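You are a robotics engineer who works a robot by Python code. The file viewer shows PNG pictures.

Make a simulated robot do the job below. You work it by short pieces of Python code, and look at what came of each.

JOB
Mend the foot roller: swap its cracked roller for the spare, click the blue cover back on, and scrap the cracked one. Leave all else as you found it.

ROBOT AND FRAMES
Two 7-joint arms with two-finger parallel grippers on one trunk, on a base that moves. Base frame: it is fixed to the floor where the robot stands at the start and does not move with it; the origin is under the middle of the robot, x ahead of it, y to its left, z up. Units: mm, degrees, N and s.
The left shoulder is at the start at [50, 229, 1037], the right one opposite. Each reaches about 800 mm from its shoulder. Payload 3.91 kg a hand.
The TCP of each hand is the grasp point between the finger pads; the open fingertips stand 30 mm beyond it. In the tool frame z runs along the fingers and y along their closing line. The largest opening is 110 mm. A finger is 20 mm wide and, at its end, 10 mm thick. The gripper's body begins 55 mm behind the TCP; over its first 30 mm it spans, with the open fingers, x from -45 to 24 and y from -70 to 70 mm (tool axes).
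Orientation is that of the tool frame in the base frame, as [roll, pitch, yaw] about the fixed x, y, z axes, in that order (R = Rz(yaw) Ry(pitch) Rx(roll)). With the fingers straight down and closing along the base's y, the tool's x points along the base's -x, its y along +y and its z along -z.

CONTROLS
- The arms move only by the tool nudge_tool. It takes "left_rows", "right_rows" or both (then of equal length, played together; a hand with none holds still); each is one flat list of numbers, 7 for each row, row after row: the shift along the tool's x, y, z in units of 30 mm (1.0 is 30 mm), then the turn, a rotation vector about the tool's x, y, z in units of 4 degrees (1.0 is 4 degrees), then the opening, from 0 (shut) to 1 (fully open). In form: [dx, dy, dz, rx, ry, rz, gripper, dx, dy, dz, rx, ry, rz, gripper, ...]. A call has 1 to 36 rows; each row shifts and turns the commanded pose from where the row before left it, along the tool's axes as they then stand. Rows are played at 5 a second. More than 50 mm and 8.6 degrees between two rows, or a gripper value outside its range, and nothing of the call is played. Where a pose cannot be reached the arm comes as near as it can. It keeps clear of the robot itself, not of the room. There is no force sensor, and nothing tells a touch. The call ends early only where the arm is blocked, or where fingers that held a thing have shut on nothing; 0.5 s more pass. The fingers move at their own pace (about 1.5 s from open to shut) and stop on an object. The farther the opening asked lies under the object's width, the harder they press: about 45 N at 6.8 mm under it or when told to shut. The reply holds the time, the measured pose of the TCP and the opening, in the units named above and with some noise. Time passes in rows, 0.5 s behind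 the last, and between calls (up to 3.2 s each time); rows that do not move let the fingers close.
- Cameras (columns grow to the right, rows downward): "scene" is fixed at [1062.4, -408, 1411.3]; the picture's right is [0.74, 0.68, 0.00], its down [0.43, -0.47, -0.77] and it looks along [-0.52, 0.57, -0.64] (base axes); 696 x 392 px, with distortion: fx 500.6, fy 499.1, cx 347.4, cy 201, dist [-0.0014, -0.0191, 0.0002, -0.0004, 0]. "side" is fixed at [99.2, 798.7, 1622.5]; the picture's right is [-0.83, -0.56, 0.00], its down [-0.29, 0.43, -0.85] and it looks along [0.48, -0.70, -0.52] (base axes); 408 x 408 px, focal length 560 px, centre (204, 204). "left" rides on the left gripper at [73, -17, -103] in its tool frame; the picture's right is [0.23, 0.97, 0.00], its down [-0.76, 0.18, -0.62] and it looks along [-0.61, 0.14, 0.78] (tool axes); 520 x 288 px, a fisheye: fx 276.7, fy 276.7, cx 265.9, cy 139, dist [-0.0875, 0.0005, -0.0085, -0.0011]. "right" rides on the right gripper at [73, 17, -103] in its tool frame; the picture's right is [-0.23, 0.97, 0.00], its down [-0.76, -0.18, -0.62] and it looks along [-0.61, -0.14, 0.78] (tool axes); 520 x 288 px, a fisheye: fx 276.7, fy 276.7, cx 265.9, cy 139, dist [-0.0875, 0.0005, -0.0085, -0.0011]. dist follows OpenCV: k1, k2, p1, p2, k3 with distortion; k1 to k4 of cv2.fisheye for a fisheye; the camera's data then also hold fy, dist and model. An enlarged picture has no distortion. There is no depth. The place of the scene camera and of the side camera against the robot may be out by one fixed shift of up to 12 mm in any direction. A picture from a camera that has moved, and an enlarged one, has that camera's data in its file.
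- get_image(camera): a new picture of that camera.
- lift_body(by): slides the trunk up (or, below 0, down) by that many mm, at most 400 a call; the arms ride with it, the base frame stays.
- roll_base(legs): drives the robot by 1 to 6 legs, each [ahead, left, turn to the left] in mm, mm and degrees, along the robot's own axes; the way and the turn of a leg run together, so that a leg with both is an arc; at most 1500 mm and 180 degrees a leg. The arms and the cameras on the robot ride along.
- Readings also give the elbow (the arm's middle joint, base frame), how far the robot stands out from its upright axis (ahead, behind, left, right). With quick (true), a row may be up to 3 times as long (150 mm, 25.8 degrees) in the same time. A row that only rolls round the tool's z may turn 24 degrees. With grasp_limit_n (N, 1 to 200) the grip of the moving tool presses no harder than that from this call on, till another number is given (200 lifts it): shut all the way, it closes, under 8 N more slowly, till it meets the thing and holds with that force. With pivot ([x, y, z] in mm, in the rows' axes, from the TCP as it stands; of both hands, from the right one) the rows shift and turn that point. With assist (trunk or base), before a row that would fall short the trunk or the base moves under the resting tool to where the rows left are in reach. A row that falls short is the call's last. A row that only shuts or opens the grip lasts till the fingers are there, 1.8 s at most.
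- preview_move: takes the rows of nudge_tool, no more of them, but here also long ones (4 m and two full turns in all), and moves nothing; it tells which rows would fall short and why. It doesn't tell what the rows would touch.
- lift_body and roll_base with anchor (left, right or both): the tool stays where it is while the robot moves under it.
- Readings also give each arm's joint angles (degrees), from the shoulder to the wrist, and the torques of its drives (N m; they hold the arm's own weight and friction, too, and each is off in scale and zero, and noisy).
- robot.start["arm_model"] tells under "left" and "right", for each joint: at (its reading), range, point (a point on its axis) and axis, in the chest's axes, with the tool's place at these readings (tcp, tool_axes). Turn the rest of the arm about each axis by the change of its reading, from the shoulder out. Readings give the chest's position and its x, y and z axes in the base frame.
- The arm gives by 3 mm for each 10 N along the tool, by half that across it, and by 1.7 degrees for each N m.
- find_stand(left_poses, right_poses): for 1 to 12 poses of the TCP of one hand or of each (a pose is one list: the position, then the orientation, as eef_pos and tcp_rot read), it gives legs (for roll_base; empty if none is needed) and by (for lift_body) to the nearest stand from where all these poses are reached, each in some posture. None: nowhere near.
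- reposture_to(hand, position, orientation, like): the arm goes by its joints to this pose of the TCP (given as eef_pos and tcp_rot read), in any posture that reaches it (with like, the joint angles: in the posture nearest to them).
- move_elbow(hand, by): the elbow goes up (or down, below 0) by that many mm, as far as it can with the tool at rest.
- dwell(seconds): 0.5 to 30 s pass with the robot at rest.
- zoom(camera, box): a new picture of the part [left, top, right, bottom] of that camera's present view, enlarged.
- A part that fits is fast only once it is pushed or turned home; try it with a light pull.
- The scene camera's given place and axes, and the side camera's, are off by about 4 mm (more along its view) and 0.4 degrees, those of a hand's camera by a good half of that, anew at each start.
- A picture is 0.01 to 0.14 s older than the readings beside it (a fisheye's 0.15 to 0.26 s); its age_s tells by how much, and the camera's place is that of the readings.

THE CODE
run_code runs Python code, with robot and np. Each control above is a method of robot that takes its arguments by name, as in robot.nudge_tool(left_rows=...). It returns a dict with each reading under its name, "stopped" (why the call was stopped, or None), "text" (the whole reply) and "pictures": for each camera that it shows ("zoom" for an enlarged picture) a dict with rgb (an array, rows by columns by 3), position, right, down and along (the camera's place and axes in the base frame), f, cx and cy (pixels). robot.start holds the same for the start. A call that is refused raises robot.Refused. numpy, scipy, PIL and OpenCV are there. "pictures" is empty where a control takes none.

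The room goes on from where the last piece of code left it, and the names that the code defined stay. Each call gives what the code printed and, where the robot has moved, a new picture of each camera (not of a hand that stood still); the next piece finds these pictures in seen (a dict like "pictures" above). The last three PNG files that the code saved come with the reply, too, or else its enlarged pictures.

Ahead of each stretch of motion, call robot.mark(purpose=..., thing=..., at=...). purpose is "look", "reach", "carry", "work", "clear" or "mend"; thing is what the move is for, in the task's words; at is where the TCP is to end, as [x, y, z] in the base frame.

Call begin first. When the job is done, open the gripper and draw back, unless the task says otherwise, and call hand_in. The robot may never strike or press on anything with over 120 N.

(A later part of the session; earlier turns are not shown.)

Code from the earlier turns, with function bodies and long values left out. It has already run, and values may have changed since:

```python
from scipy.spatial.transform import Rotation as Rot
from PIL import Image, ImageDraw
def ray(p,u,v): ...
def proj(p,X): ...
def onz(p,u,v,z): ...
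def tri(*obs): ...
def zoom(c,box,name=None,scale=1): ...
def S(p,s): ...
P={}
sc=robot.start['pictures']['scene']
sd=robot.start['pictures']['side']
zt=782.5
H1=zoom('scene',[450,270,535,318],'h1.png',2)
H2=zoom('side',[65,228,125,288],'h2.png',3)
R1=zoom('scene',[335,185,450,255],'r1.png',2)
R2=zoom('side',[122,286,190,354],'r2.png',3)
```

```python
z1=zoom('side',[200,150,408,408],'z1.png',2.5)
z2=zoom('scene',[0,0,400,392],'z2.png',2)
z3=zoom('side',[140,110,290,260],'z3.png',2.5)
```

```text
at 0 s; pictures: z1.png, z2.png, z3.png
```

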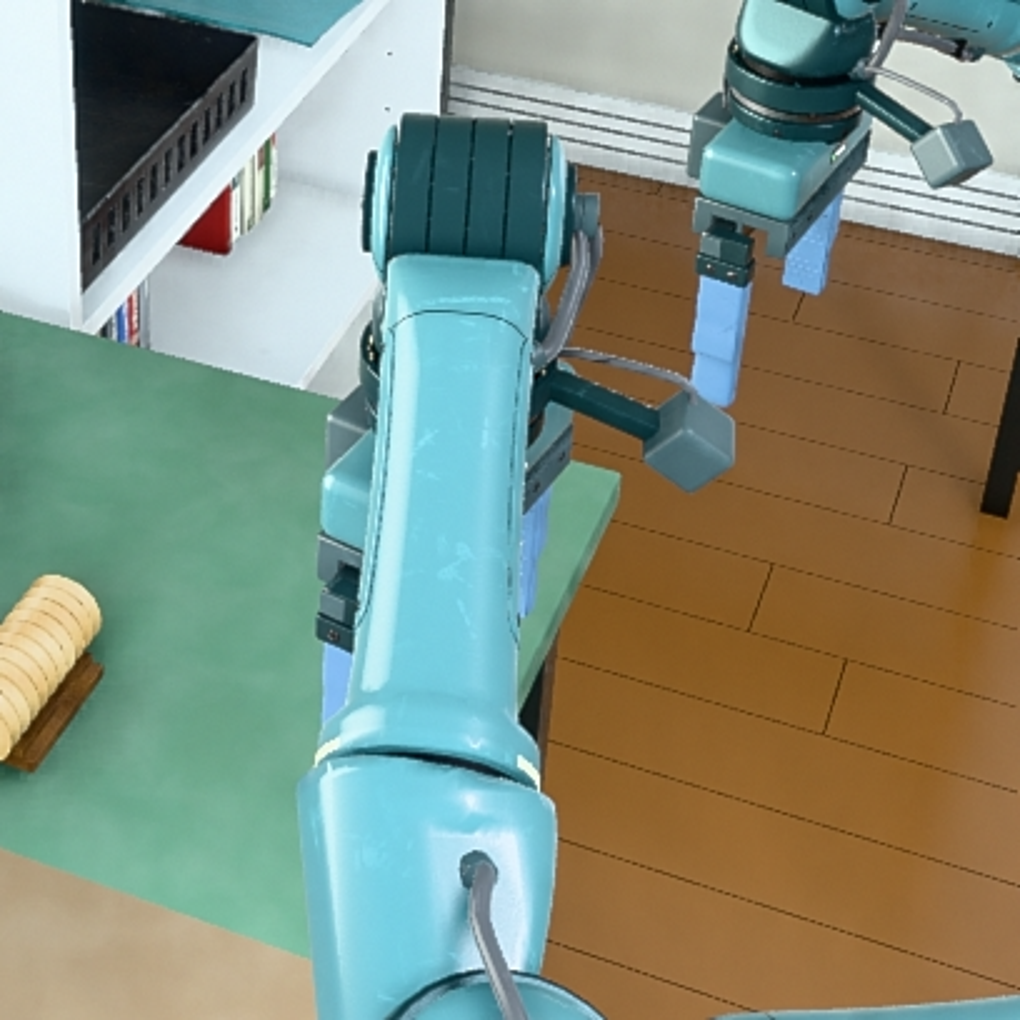

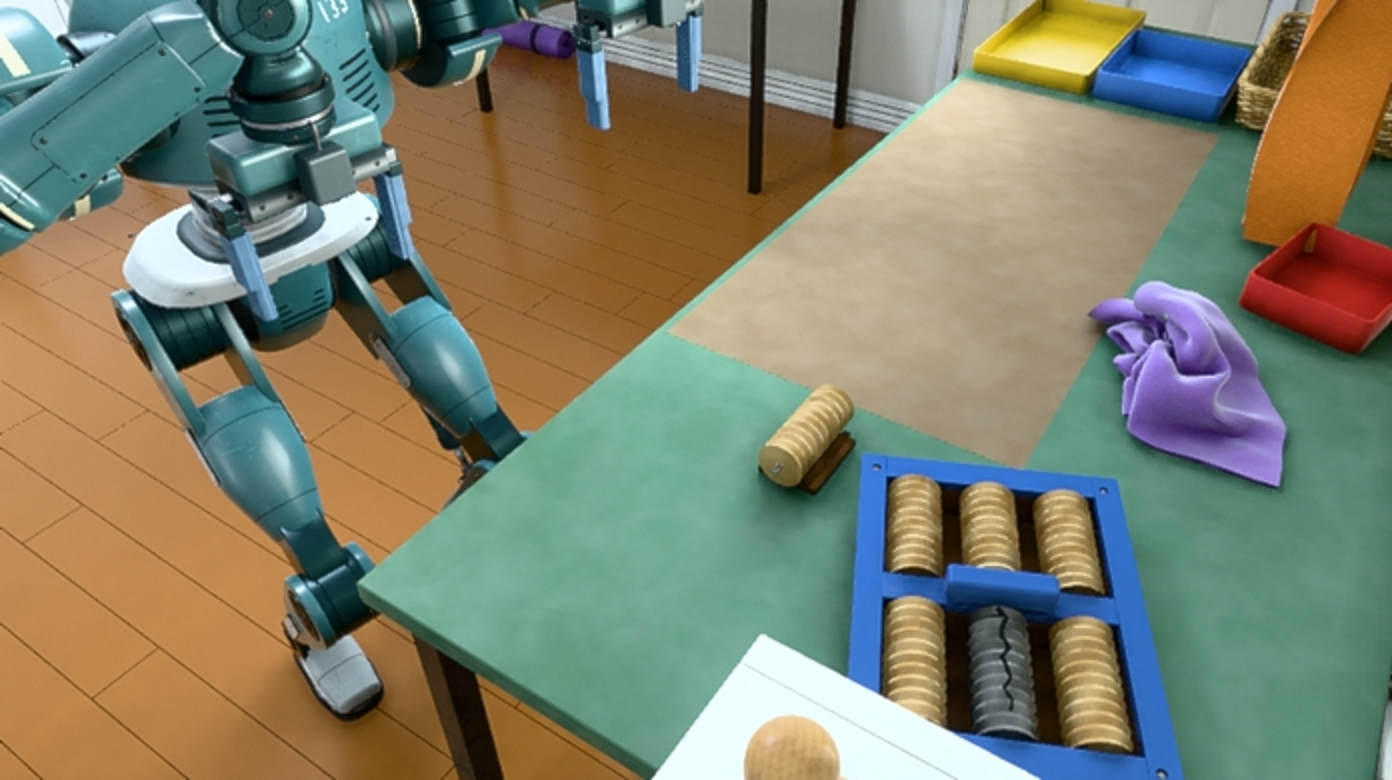

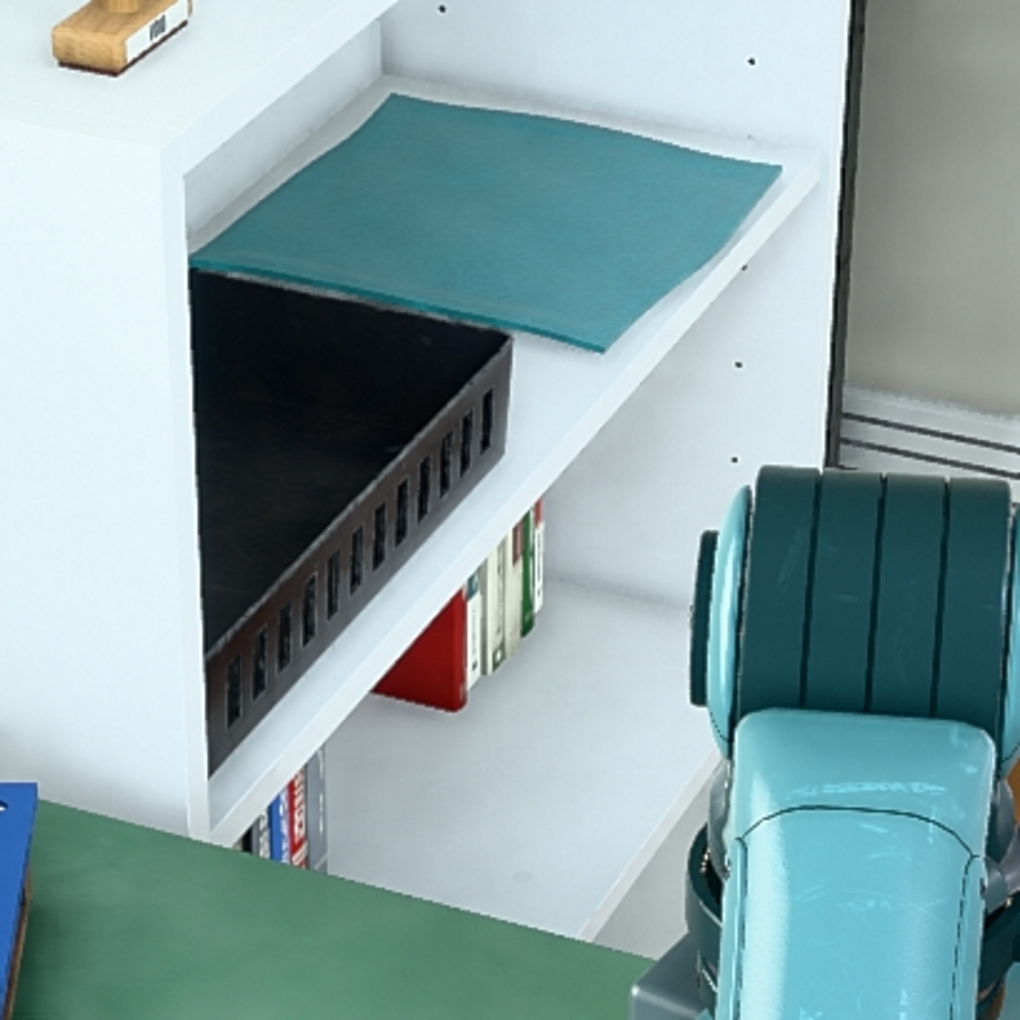

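```python
from scipy.optimize import least_squares
r1,r2=S(R1,2),S(R2,3)
def circ_res(obs,c,a,R):
    o,d=ray(*obs); t=((c-o)@a)/(d@a); X=o+t*d
    return np.linalg.norm(X-c)-R
def pt_res(obs,X):
    o,d=ray(*obs); v=X-o; e=v-d*(v@d); return [e@obs[0]['right'],e@obs[0]['down']]
n1=[(415,495),(490,432),(560,448),(620,493),(655,565),(657,610),(630,653),(585,664),(520,645),(455,592),(425,545)]
f1=[(800,89),(870,110),(930,170),(956,240),(940,285),(750,105)]
n2=[(210,795),(235,735),(300,713),(400,735),(500,820),(553,920),(535,995),(460,1025),(370,1000),(270,930),(225,860)]
f2=[(745,170),(850,210),(930,285),(964,375),(945,432),(665,195)]
def res(x):
    c=x[:3];a=np.array([np.cos(x[3]),np.sin(x[3]),0]);R,L,La=x[4:7];r=[]
    for q in n1:r.append(circ_res(r1(*q),c-L*a,a,R))
    for q in f1:r.append(circ_res(r1(*q),c+L*a,a,R))
    for q in n2:r.append(circ_res(r2(*q),c+L*a,a,R))
    for q in f2:r.append(circ_res(r2(*q),c-L*a,a,R))
    r+=pt_res(r1(503,585),c-La*a)+pt_res(r2(338,927),c+La*a)
    return r
s=least_squares(res,[660,130,810,1.7,21,50,60]);print(s.x,np.degrees(s.x[3]),np.abs(s.fun).max())
spare0=s.x.copy()
def ony(p,u,v,y):
    o,d=ray(p,u,v); return o+d*(y-o[1])/d[1]
Z=S(z2,2)
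for n,q,y in [('pelvis front top',(303,253),0),('pelvis front low',(306,270),0),('crotch front',(322,300),0),('waist ring',(300,245),0),('chest 133',(332,10),0),('chest low',(345,100),0),('R knee front',(352,625),-150),('R knee side',(300,615),-210),('R thigh',(262,450),-150),('R hip side',(135,345),-210),('R pelvis corner',(185,305),-170)]:
    print(n,ony(*Z(*q),y))
print('R toe',onz(*Z(362,716),0),onz(*Z(335,718),0),onz(*Z(383,697),0))
pr=robot.start['pictures']['right']
print('table leg foot',onz(pr,262,5,0),onz(pr,255,8,0),onz(pr,264,14,0))
```

```text
[668.2 140.2 812.8   1.7  21.9  49.9  59.9] 99.37950058414161 1.253460561640864
pelvis front top [ 13.6   0.  797.6]
pelvis front low [  6.6   0.  770.9]
crotch front [ 26.5   0.  736.4]
waist ring [ 12.2   0.  807.9]
chest 133 [ 236.5    0.  1129.6]
chest low [ 218.6    0.  1044.7]
R knee front [ 183.9 -150.   382.7]
R knee side [ 218.4 -210.   489.9]
R thigh [ 104.2 -150.   637.8]
R hip side [  35.1 -210.   787.1]
R pelvis corner [ 119.3 -170.   857.1]
R toe [  29.4 -140.8    0. ] [   0.5 -172.3    0. ] [ 23.7 -98.1   0. ]
table leg foot [ 515.2 -171.4    0. ] [ 521.5 -201.7    0. ] [ 555.9 -172.7    0. ]
at 0 s; pictures: none, as the robot has not moved
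```

```python
def overlay(p,lines,name,s=2,pts=[]):
    im=Image.fromarray(p['rgb']);im=im.resize((int(im.width*s),int(im.height*s)),Image.BICUBIC);d=ImageDraw.Draw(im)
    for L,col in lines:
        q=(proj(p,L)+.5)*s-.5;d.line([tuple(x) for x in q],fill=col,width=1)
    for X,t in pts:
        u,v=(proj(p,X)[0]+.5)*s-.5;d.ellipse([u-2,v-2,u+2,v+2],outline='red');d.text((u+4,v-4),t,fill='red')
    im.save(name)
T=zoom('scene',[0,0,330,186])
lines=[([[0,0,500],[0,0,1200]],'yellow')]
pts=[]
for z in [600,700,780,900,1000]:
    lines.append(([[0,0,z],[200,0,z]],'red'));
    for x in [0,50,100,150,200]: pts.append(([x,0,z],f'{x},{z}'))
overlay(T,lines,'t.png',2,pts)
Image.fromarray(T['rgb']).resize((1392,784)).save('t2.png')
def pose(p,yaw): return list(p)+[180,0,(yaw+180+180)%360-180]
# yaw = heading of the hand (0 = as at the start)
for h in ['left_poses','right_poses']:
    for yaw in [-56,124]:
        try:
            r=robot.find_stand(**{h:[pose([934,24,840],yaw),pose([934,24,900],yaw),pose([898,77,865],34)]});print(h,yaw,r['text'])
        except Exception as e: print(e)
```

```text
left_poses -56 legs: [[225.0, 0.0, 0.0], [0.0, 0.0, -60.0]]
by: 0.0
left_poses 124 legs: [[225.0, 0.0, 0.0], [0.0, 0.0, -60.0]]
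by: 0.0
right_poses -56 legs: [[225.0, 75.0, 0.0], [0.0, 0.0, 60.0]]
by: 0.0
right_poses 124 legs: [[225.0, 75.0, 0.0], [0.0, 0.0, 60.0]]
by: 0.0
at 0 s; pictures: scene, side, t.png, t2.png
```

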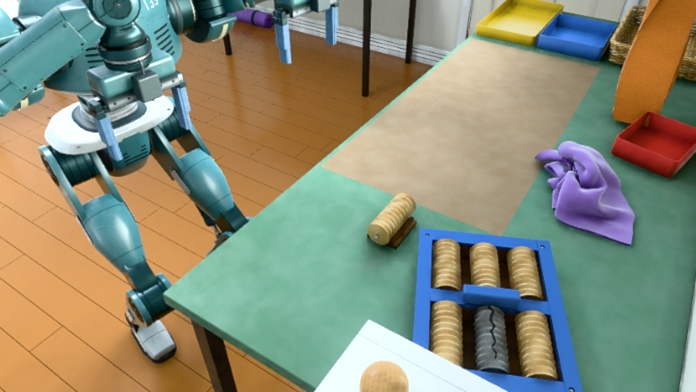

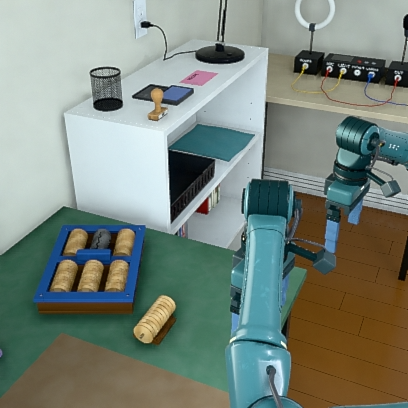

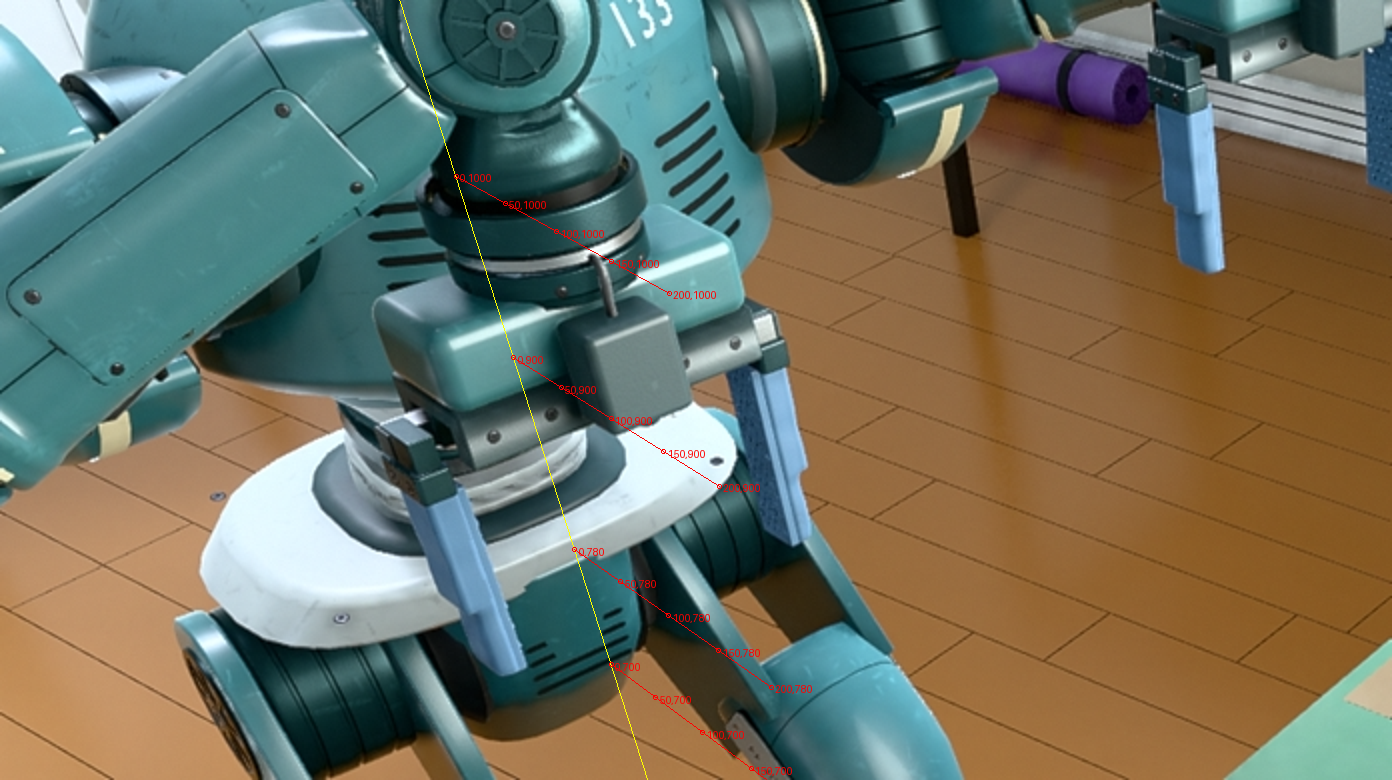

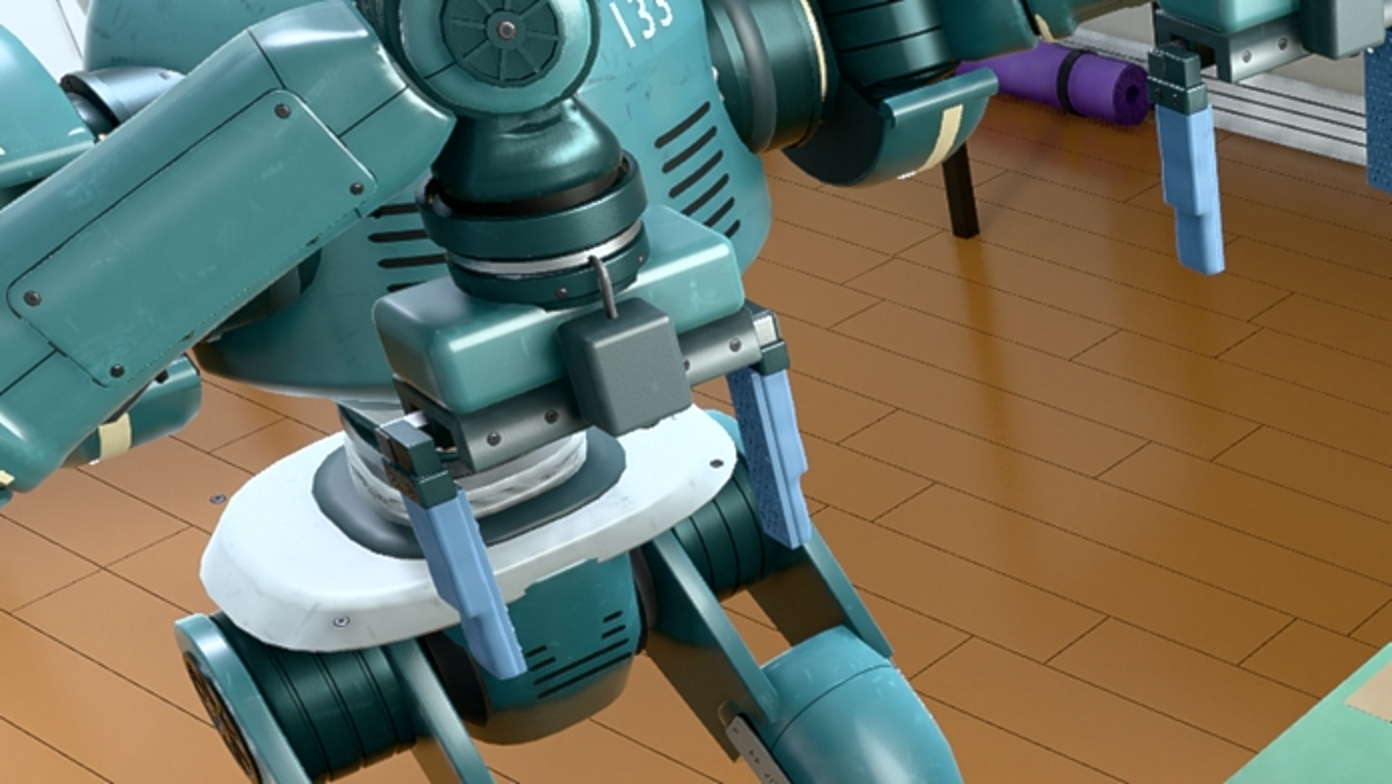

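```python
def sym(oR,oL):
    o1,d1=ray(*oR);o2,d2=ray(*oL);M=np.array([1,-1,1]);o2=o2*M;d2=d2*M
    t=np.linalg.lstsq(np.stack([d1,-d2],1),o2-o1,rcond=None)[0]
    return (o1+t[0]*d1+o2+t[1]*d2)/2, round(np.linalg.norm(o1+t[0]*d1-o2-t[1]*d2),1)
t_=S(T,2)
print('bolts',sym(t_(341,619),t_(716,461)))
print('vent top outer',sym(t_(380,208),t_(708,103)))
print('vent 3rd',sym(t_(385,262),t_(722,158)))
print('thigh top',sym(Z(245,395),Z(420,300)))
print('thigh low',sym(Z(295,530),Z(472,415)))
print('knee',sym(Z(360,548),Z(530,435)))
pl=robot.start['pictures']['left']
print('table edge from left cam',onz(pl,37,56,782.5),onz(pl,235,39.5,782.5))
print('table edge from right cam',onz(pr,216,101,782.5),onz(pr,471.5,29.5,782.5))
print(tri((pl,37,56),(pr,216,101)),tri((pl,235,39.5),(pr,471.5,29.5)))
AM=robot.start['arm_model']
def fk(hand,q):
    m=AM[hand];R=np.eye(3);t=np.zeros(3);P=[]
    for i in range(7):
        a=np.array(m['axis'][i]);a=a/np.linalg.norm(a);p=np.array(m['point'][i])
        P.append(R@p+t)
        Ri=Rot.from_rotvec(a*np.radians(q[i]-m['at'][i])).as_matrix()
        t=t+R@(p-Ri@p);R=R@Ri
    return R@np.array(m['tcp'])+t,R@np.array(m['tool_axes']).T,P
print(fk('left',AM['left']['at']))
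for q4 in [2,10,20,30,45]:
    q=list(AM['left']['at']);q[3]=q4;_,_,Pj=fk('left',q);print(q4,np.linalg.norm(Pj[5]-Pj[1]))
z1=zoom('left',[440,140,520,270],'z1.png',2)
```

```text
bolts (array([ -46. , -118.7,  770.5]), np.float64(0.7))
vent top outer (array([ 119.2,  -82.3, 1043.6]), np.float64(1.9))
vent 3rd (array([ 113.3,  -85.6, 1015.9]), np.float64(2.0))
thigh top (array([  31.3, -125.6,  670.8]), np.float64(10.3))
thigh low (array([  74.3, -142.3,  482.1]), np.float64(12.6))
knee (array([ 236.4, -127.2,  554.9]), np.float64(6.7))
table edge from left cam [ 499.3 -215.1  782.5] [441.1 189.2 782.5]
table edge from right cam [ 495.1 -221.3  782.5] [435.8 191.9 782.5]
(array([ 501.9, -224.8,  773.3]), [1.7, 1.7]) (array([437.3, 189.4, 786. ]), [2.5, 2.5])
(array([392.5, 219.8,   3.5]), array([[-1., -0.,  0.],
       [-0.,  1.,  0.],
       [-0.,  0., -1.]]), [array([ 50. , 164.6,   0. ]), array([ 50., 229.,   0.]), array([108.4, 299.8,  15. ]), array([257.1, 452.6,  60. ]), array([311.1, 385.5, 106.8]), array([392.5, 219.7, 193.5]), array([392.5, 219.8, 138.5])])
2 610.5827173852175
10 611.1410084113204
20 607.6540565926365
30 599.5437508655832
45 578.854160161979
at 0 s; pictures: z1.png
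```

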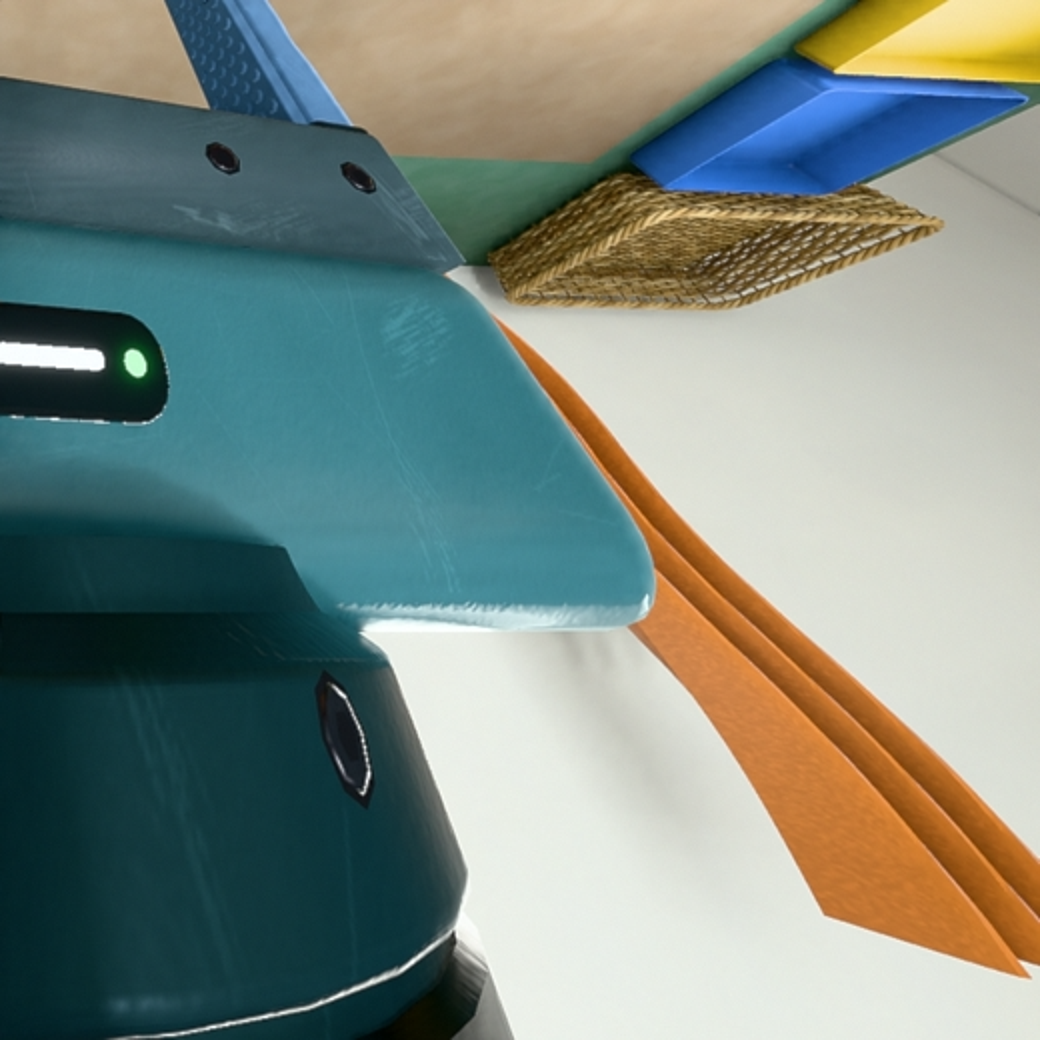

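```python
print(proj(pr,[[935,730,800]]))
z1=zoom('right',[480,165,520,220],'z1.png',2)
z2_=zoom('left',[440,20,520,150],'z2.png',2)
z3=zoom('right',[0,60,120,240],'z3.png',2)
```

```text
[[530.3 173.6]]
at 0 s; pictures: z1.png, z2.png, z3.png
```

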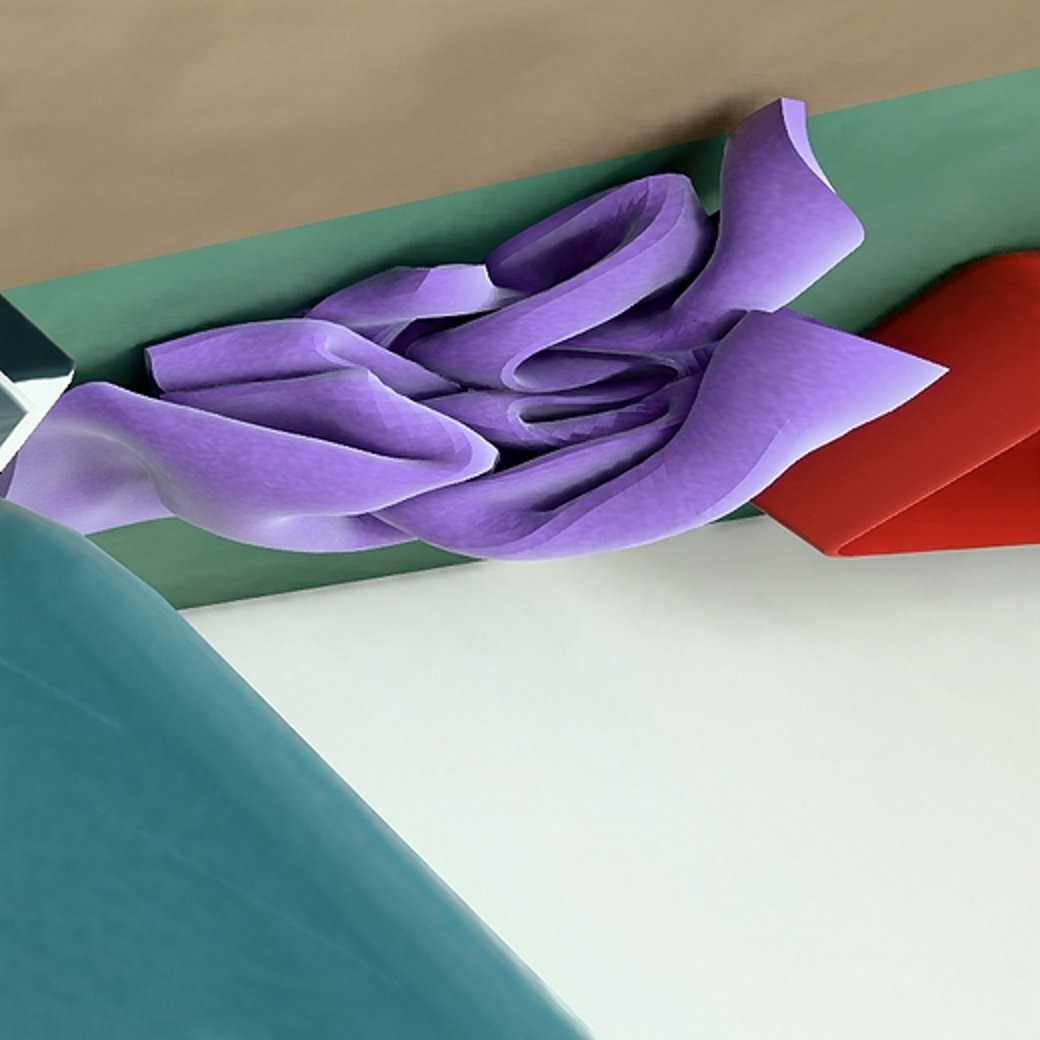

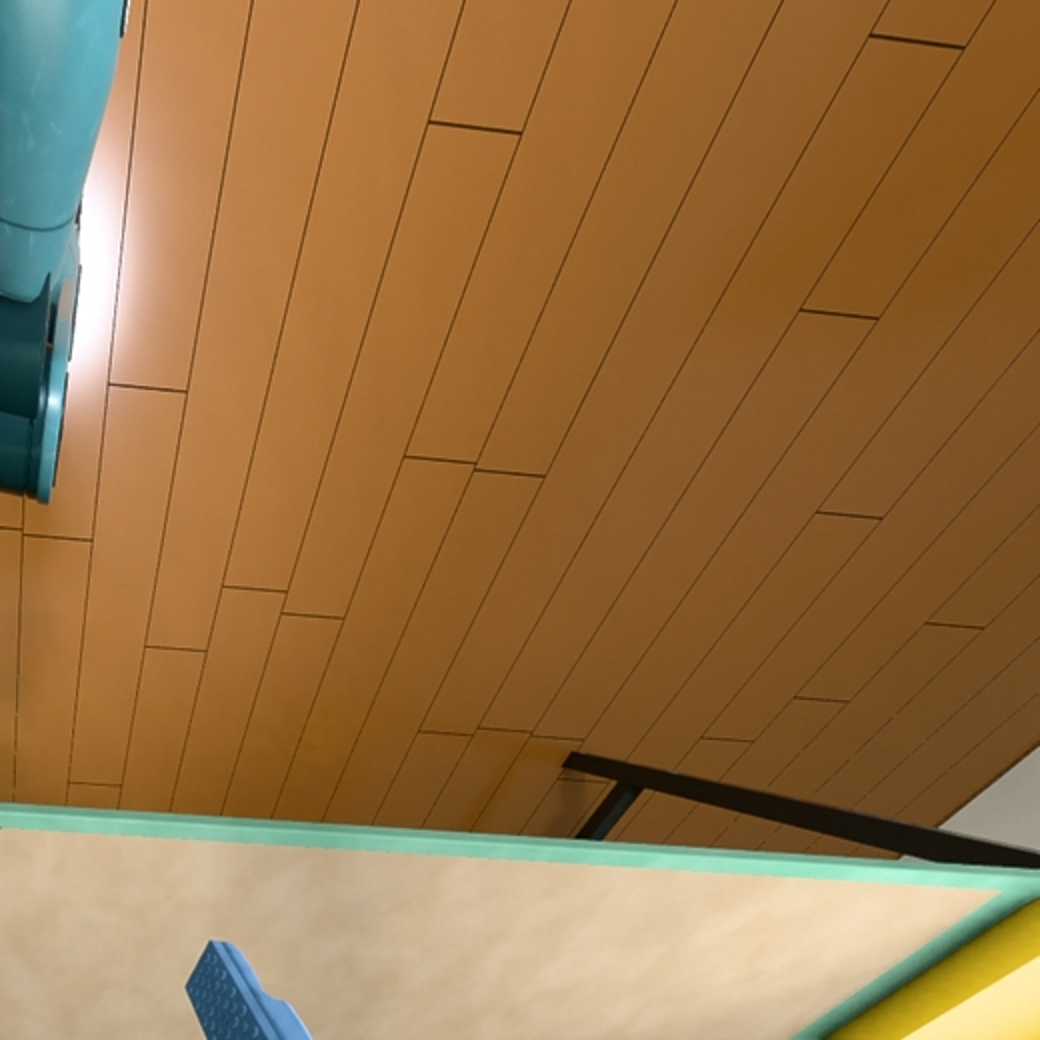

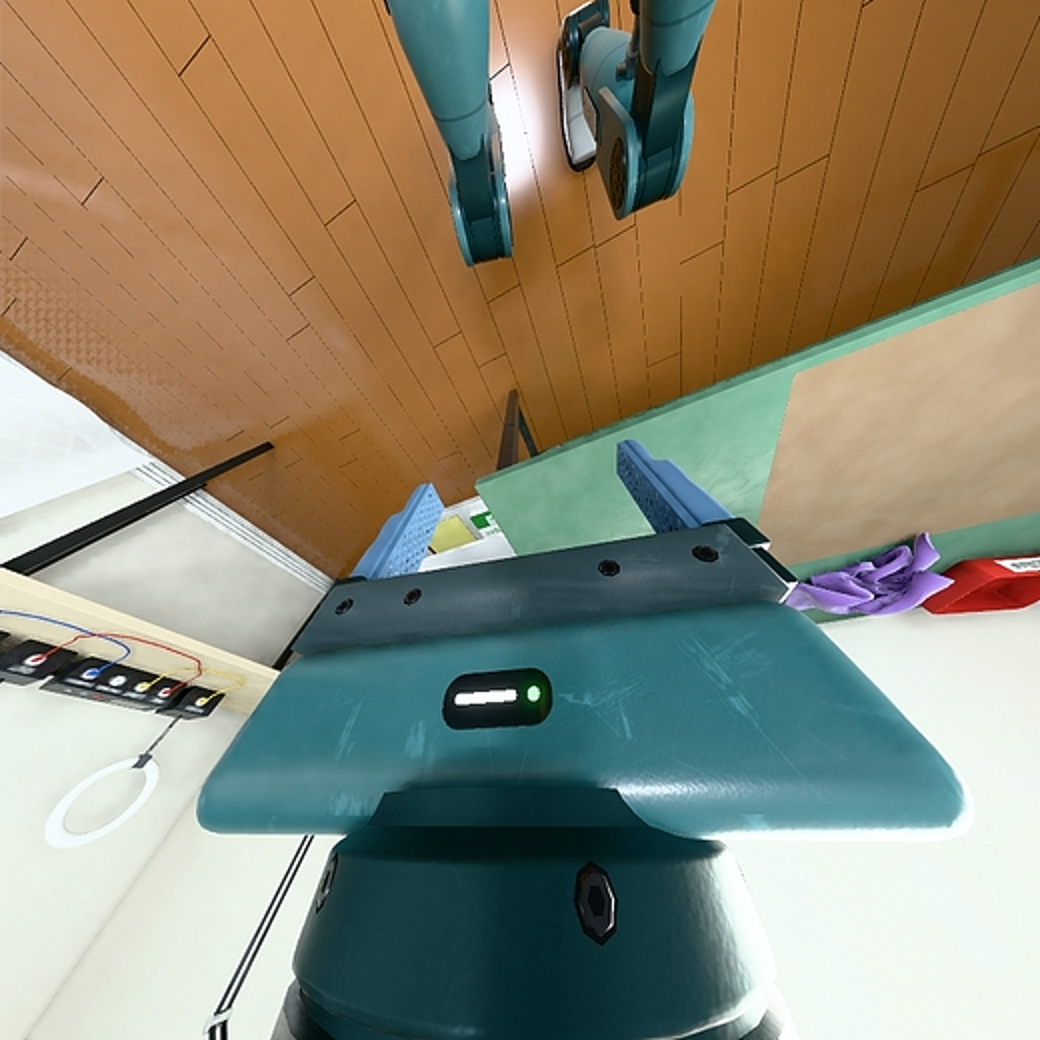

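```python
W=z3
z1=zoom('right',[490,140,520,215])
Image.fromarray(z1['rgb']).rotate(180).resize((1040,1040),Image.BICUBIC).save('z1.png')
WL=zoom('left',[0,60,120,240],'z2.png',2)
```

```text
at 0 s; pictures: z1.png, z2.png
```

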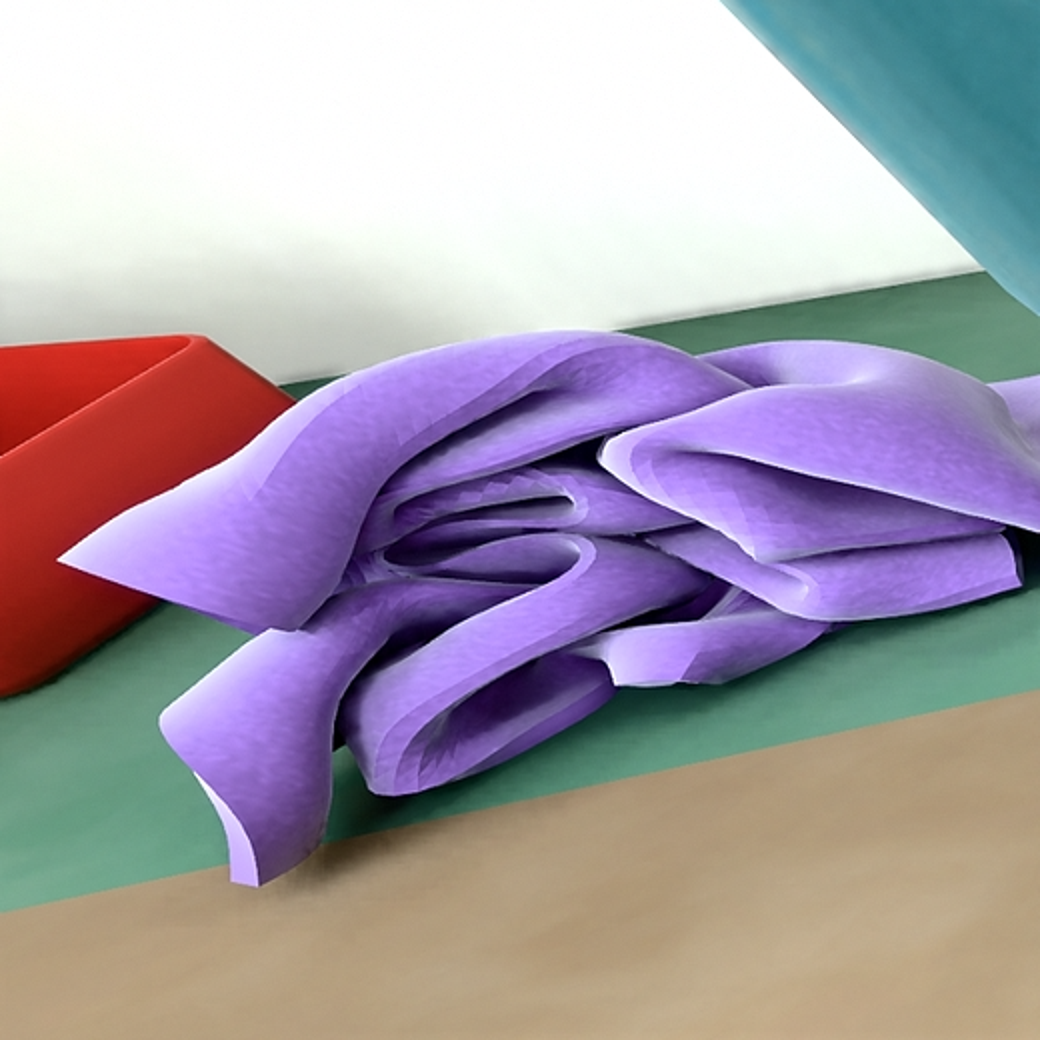

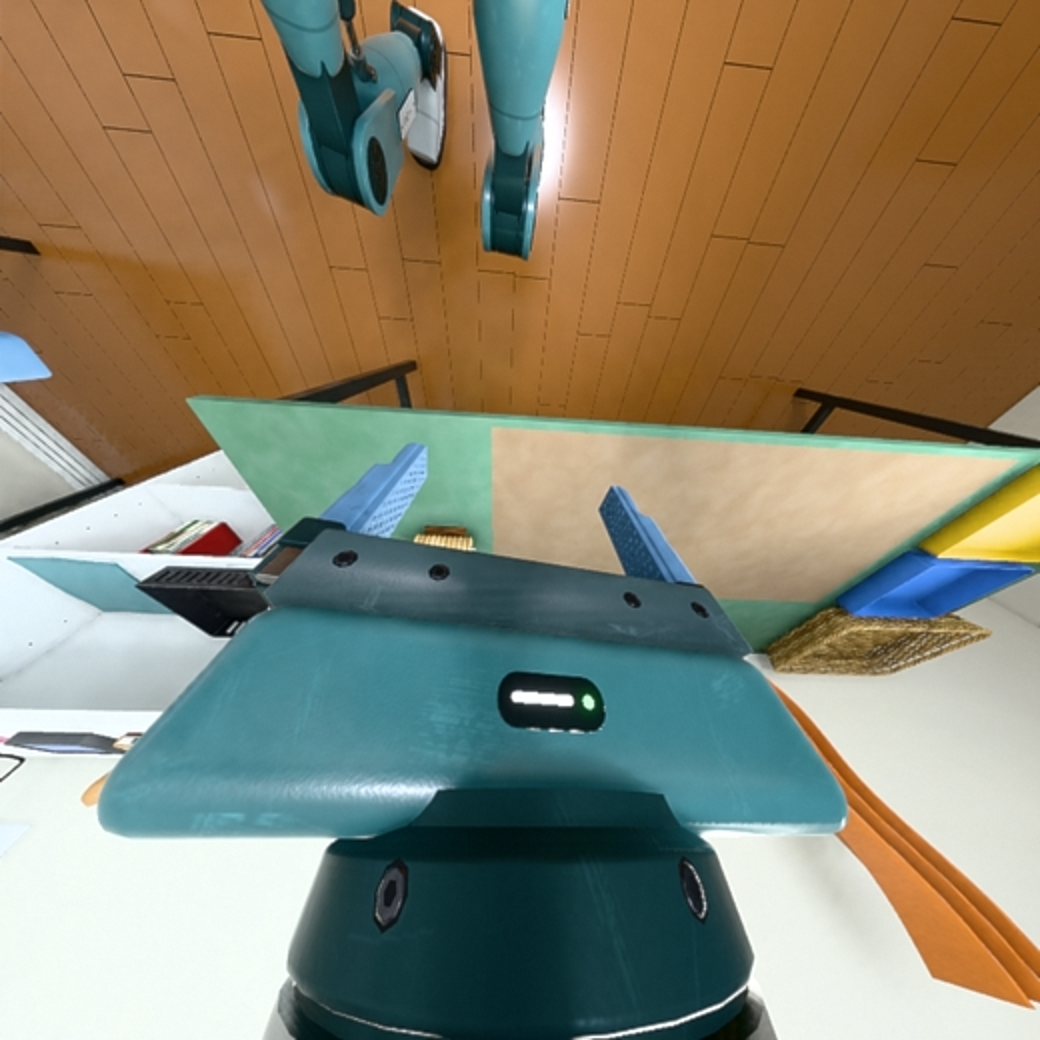

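```python
w_,wl=S(W,2),S(WL,2)
print('R knee inner',tri(w_(508,258),wl(380,215)),'outer',tri(w_(470,266),wl(328,192)))
print('L knee inner',tri(w_(622,218),wl(485,250)),'outer',tri(w_(675,197),wl(528,259)))
print('L toe',onz(*w_(580,170),0),'R toe',onz(*wl(432,168),0))
print('table leg',onz(*wl(414,361),0),onz(*wl(416,369),0),onz(*w_(513,391),0), 'left leg',onz(*wl(797,392),0))
print('crate',onz(pr,285,65,250),onz(pr,365,30,250))
# frame model
C=(P['h1']+P['h3'])/2; print('C',C)
th=np.radians(34.05);eu=np.array([np.cos(th),np.sin(th),0]);ev=np.array([-np.sin(th),np.cos(th),0]);ez=np.array([0,0,1.])
def F(u,v,z): return C+u*eu+v*ev+z*ez
def toF(X): return np.array([(X-C)@eu,(X-C)@ev,X[2]-C[2]])
for k in P: print(k,toF(P[k]))
def box(u0,u1,v0,v1,z0,z1,F=F):
    L=[]
    for z in (z0,z1): L.append([F(u0,v0,z),F(u1,v0,z),F(u1,v1,z),F(u0,v1,z),F(u0,v0,z)])
    for u in (u0,u1):
        for v in (v0,v1): L.append([F(u,v,z0),F(u,v,z1)])
    return L
def circ(c,a,R,n=60):
    b=np.cross(a,ez);b/=np.linalg.norm(b);c2=np.cross(b,a)
    return [c+R*(np.cos(t)*b+np.sin(t)*c2) for t in np.linspace(0,2*np.pi,n)]
L=[(l,'red') for l in box(-40,40,-10,10,0,24)]
for u in (-61,0,61):
    for v in (-114.5,-14.5,14.5,114.5): L.append((circ(F(u,v,-14),ev,22),'yellow'))
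overlay(H1,L,'h1.png',2);overlay(H2,L,'h2.png',3)
```

```text
R knee inner (array([ 211.9, -110.1,  378.3]), [1.7, 1.7]) outer (array([ 210.2, -186.9,  411.5]), [1.4, 1.4])
L knee inner (array([215.8, 106.8, 413. ]), [1.8, 1.8]) outer (array([211. , 195.4, 418.4]), [0.4, 0.4])
L toe [ 37.2 122.3   0. ] R toe [  39.3 -113.5    0. ]
table leg [ 519.4 -179.1    0. ] [ 545.6 -172.3    0. ] [ 518.8 -186.2    0. ] left leg [ 262.6 1399.2    0. ]
crate [ 695.4 -131.3  250. ] [612.1 161.6 250. ]
C [898.2  77.3 829.9]
h1 [-93.1 127.3   1.2]
h2 [ 92.9 127.1   0.8]
h3 [  93.1 -127.3   -1.2]
c1 [-106.4  142.6    1.5]
c2 [105.7 142.3   1.1]
i1 [-84.9 117.5   1. ]
i2 [ 84.4 117.3   0.7]
m1 [-85.2  11.7   0.3]
m2 [84.6 11.4  0.1]
i3 [  84.6 -117.5   -0.9]
m3 [ 84.5 -11.8   0.1]
mat [ 40.6 192.  -46.6]
crack [   0.4 -100.1    6.4]
at 0 s; pictures: h1.png, h2.png
```

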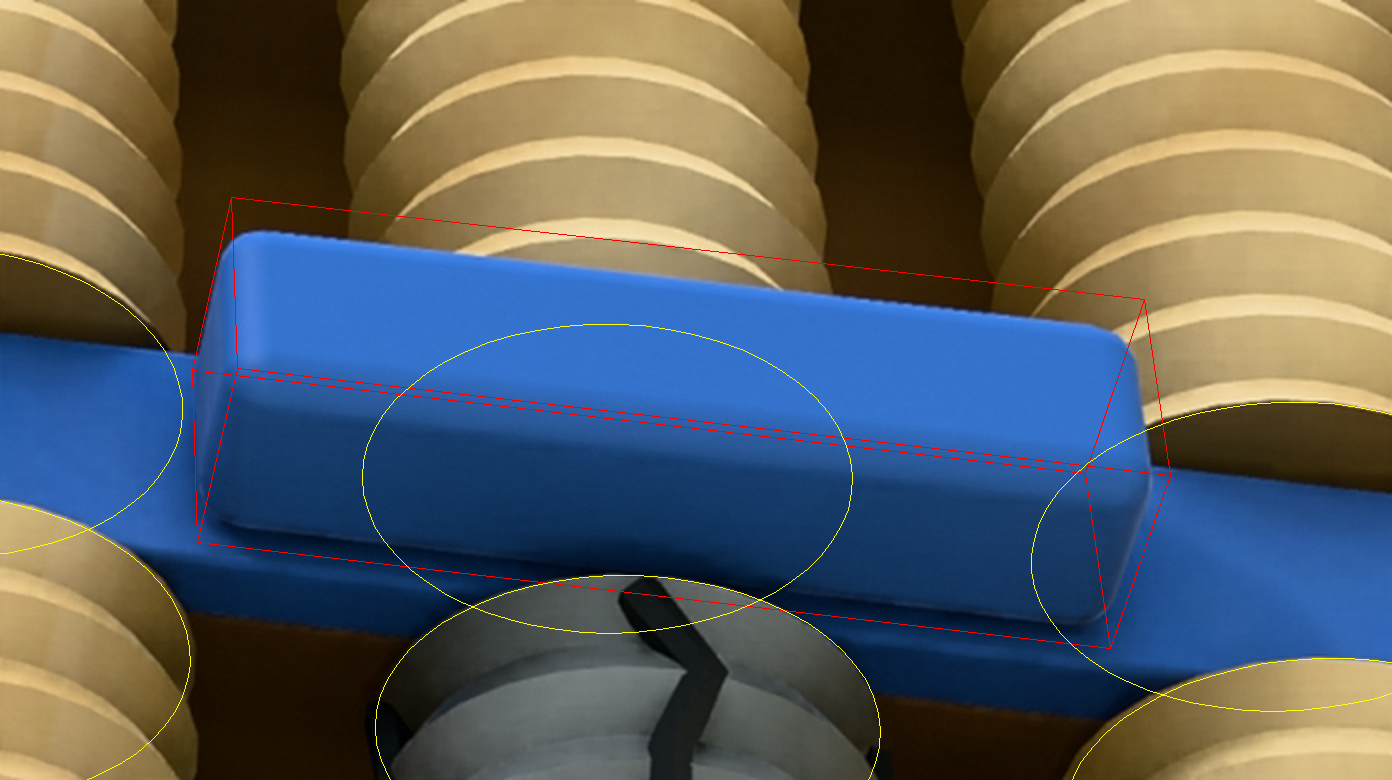

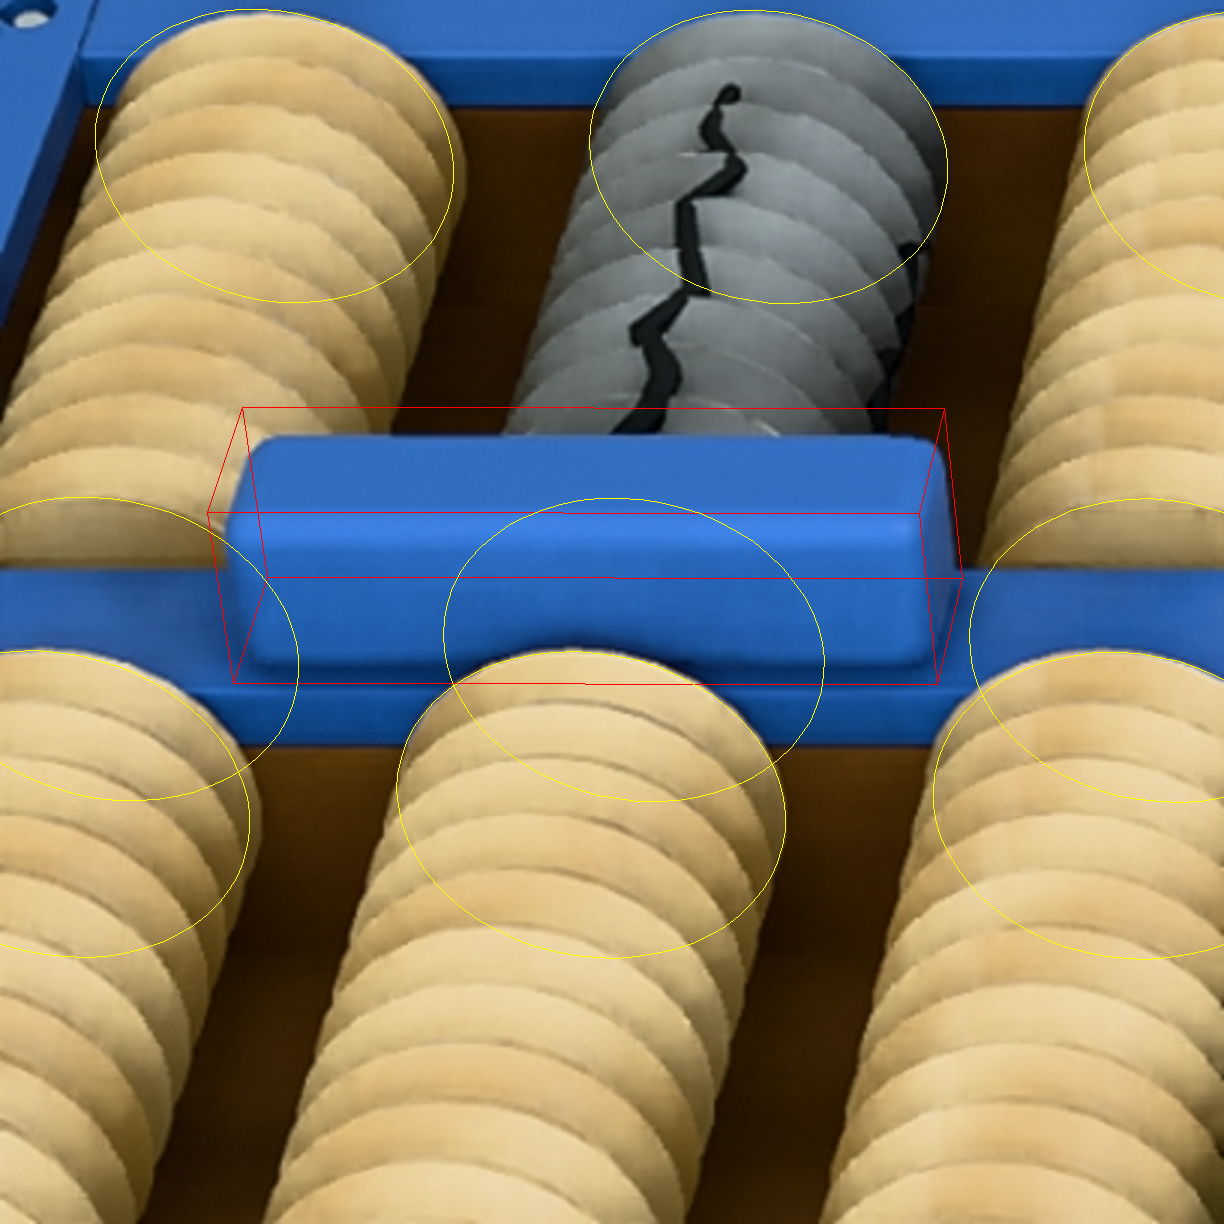

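```python
def Rh(h,tilt=0,roll=0):
    # heading h, then a turn about the tool's y (tilt) and x (roll)
    return (Rot.from_euler('xyz',[180,0,180+h],degrees=True)*Rot.from_euler('y',tilt,degrees=True)*Rot.from_euler('x',roll,degrees=True)).as_matrix()
def ik(hand,p,R,chest,q0,ez_=None):
    lo,hi=np.array(AM[hand]['range']).T
    def f(q):
        t,Rt,Pj=fk(hand,q)
        r=list(t+chest-p)+list(200*Rot.from_matrix(Rt@R.T).as_rotvec())
        r+=[0.2*(Pj[3][2]+chest[2]-ez_)] if ez_ else []
        return r+list(0.002*(q-q0))
    s=least_squares(f,np.clip(q0,lo+.1,hi-.1),bounds=(lo,hi))
    t,Rt,Pj=fk(hand,s.x)
    return s.x,Pj[3]+chest,round(np.linalg.norm(s.fun[:6]),1)
slot=F(0,-64.5,-14);print(slot)
print(Rh(124,15)[:,2])
for ch in [np.array([345,80,1037.]),np.array([345,80,1117.])]:
    print(ch)
    q=np.array(AM['right']['at'])
    for n,p,R in [('handle hi',F(0,0,100),Rh(-56)),('handle',F(0,0,33),Rh(-56)),('park hi',[645,-95,900],Rh(10)),('park',[645,-95,823],Rh(10)),('spare',[668,140,835],Rh(-80.6)),('spare hi',[668,140,920],Rh(-80.6)),('slot',slot+[0,0,22],Rh(-56))]:
        q,e,err=ik('right',np.array(p),R,ch,q);print('R',n,q,e,err)
    q=np.array(AM['left']['at'])
    for n,p,R in [('mid',[820,200,950],Rh(60,8)),('slot hi',slot+[0,0,100],Rh(124,18)),('slot',slot+[0,0,22],Rh(124,18))]:
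        q,e,err=ik('left',np.array(p),R,ch,q);print('L',n,q,e,err)
RT=zoom('scene',[596,100,696,190]);rt=S(RT,1)
for z in [825,830,835]:
    print(z,[onz(*rt(*q),z) for q in [(286,160),(551,268),(678,140),(419,50)]])
print([onz(*rt(*q),783) for q in [(257,236),(519,341)]])
```

```text
[934.3  23.9 815.9]
[ 0.1 -0.2 -1. ]
[ 345.   80. 1037.]
R handle hi [ 93.1   2.8 -77.5  55.8 -94.6 102.2 -71.2] [ 704.9 -144.7 1058. ] 0.0
R handle [ 86.8   4.1 -80.4  58.4 -97.7  96.3 -70.3] [ 705.3 -151.5 1022.7] 0.0
R park hi [  84.1   52.7  -70.8  136.9  -81.8  102.5 -105.5] [ 597.4 -384.2 1022.5] 0.0
R park [  74.3   54.1  -79.2  137.8  -97.6   95.4 -107.5] [ 586.1 -388.8  987.3] 0.0
R spare [  73.7    4.   -78.   106.4 -103.   104.6   -0.4] [ 694.2 -151.   953.7] 0.0
R spare hi [ 81.8   1.3 -69.3 104.8 -93.1 111.8   1.9] [ 703.1 -137.5  999.5] 0.0
R slot [  83.4    7.   -77.5   51.7 -102.4   95.1  -80.6] [ 703.5 -167.7 1005.8] 0.0
L mid [ 96.1  33.  -80.3  90.5 -77.5  99.  -60.1] [ 663.7  461.4 1069.2] 0.0
L slot hi [ 94.    1.4 -84.4  53.8 -89.   79.   -3.5] [ 704.5  296.7 1060.6] 0.0
L slot [ 86.9   2.  -87.9  55.1 -92.7  71.9  -3.1] [ 705.1  300.1 1020.8] 0.0
[ 345.   80. 1117.]
R handle hi [ 85.1   4.1 -80.   58.5 -99.3  95.6 -70.4] [ 704.7 -151.5 1093.7] 0.0
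R handle [  79.1    3.7  -83.    56.9 -102.5   89.3  -71.4] [ 700.5 -149.2 1060.8] 0.0
R park hi [  78.4   54.5  -84.2  137.8  -97.3   92.5 -107.3] [ 587.4 -390.  1079.4] 0.0
R park [  69.3   53.7  -92.   133.8 -111.9   85.2 -108.7] [ 581.3 -387.1 1045.7] 0.0
R spare [  60.1    4.7  -79.7  103.8 -117.9  103.3   -6.4] [ 665.9 -154.7  965.1] 0.0
R spare hi [  67.1    1.9  -71.4  106.4 -108.5  112.3   -2.4] [ 683.5 -140.3 1002.1] 0.0
R slot [  74.1    5.2  -74.3   48.2 -111.2   89.6  -83.2] [ 695.  -158.1 1037. ] 0.0
L mid [ 86.9  34.4 -82.   93.5 -85.1  92.5 -60.6] [ 661.8  467.7 1105.5] 0.0
L slot hi [ 84.4   1.9 -83.4  55.1 -97.3  74.1  -3.4] [ 704.2  299.2 1088.9] 0.0
L slot [  77.3    0.4  -86.4   51.1 -100.3   66.8   -5.6] [ 697.8  291.4 1050.2] 0.0
825 [array([868.9, 668.2, 825. ]), array([996.1, 656.9, 825. ]), array([1009.9,  823.6,  825. ]), array([881.1, 830.4, 825. ])]
830 [array([870.6, 659. , 830. ]), array([996.6, 647.9, 830. ]), array([1010.3,  813.1,  830. ]), array([882.7, 819.8, 830. ])]
835 [array([872.2, 649.9, 835. ]), array([997.2, 638.8, 835. ]), array([1010.8,  802.6,  835. ]), array([884.2, 809.2, 835. ])]
[array([871. , 661.3, 783. ]), array([998.3, 656.8, 783. ])]
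at 0 s; pictures: 034_zoom.png
```

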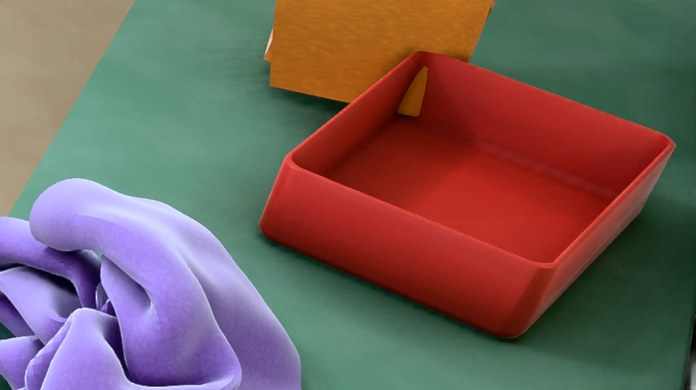

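```python
def Rr(r,h): return Rot.from_euler('xyz',r[h+'_tcp_rot'],degrees=True).as_matrix()
def fingers(p,R,gap,off=np.zeros(3),col='red'):
    Ft=lambda x,y,z: np.array(p)+off+R@np.array([x,y,z])
    L=box(-10,10,gap/2,gap/2+10,0,30,Ft)+box(-10,10,-gap/2-10,-gap/2,0,30,Ft)
    return [(l,col) for l in L]
def zoom_at(c,X,half,p0=None):
    p0=p0 or robot.start['pictures'][c]
    u,v=proj(p0,X)[0];d=np.linalg.norm(np.array(X)-p0['position']);h=half*p0['f']/d
    w=h*(696/392 if c=='scene' else 1)
    H,Wd=p0['rgb'].shape[:2]
    return zoom(c,[int(max(0,u-w)),int(max(0,v-h)),int(min(Wd,u+w)),int(min(H,v+h))])
st=robot.start
pR=np.array(st['right_eef_pos']);RR=Rr(st,'right')
F0s=zoom_at('scene',pR,65);F0d=zoom_at('side',pR,75)
overlay(F0s,fingers(pR,RR,110),'f1.png',2);overlay(F0d,fingers(pR,RR,110),'f2.png',3)
```

```text
at 0 s; pictures: f1.png, f2.png
```

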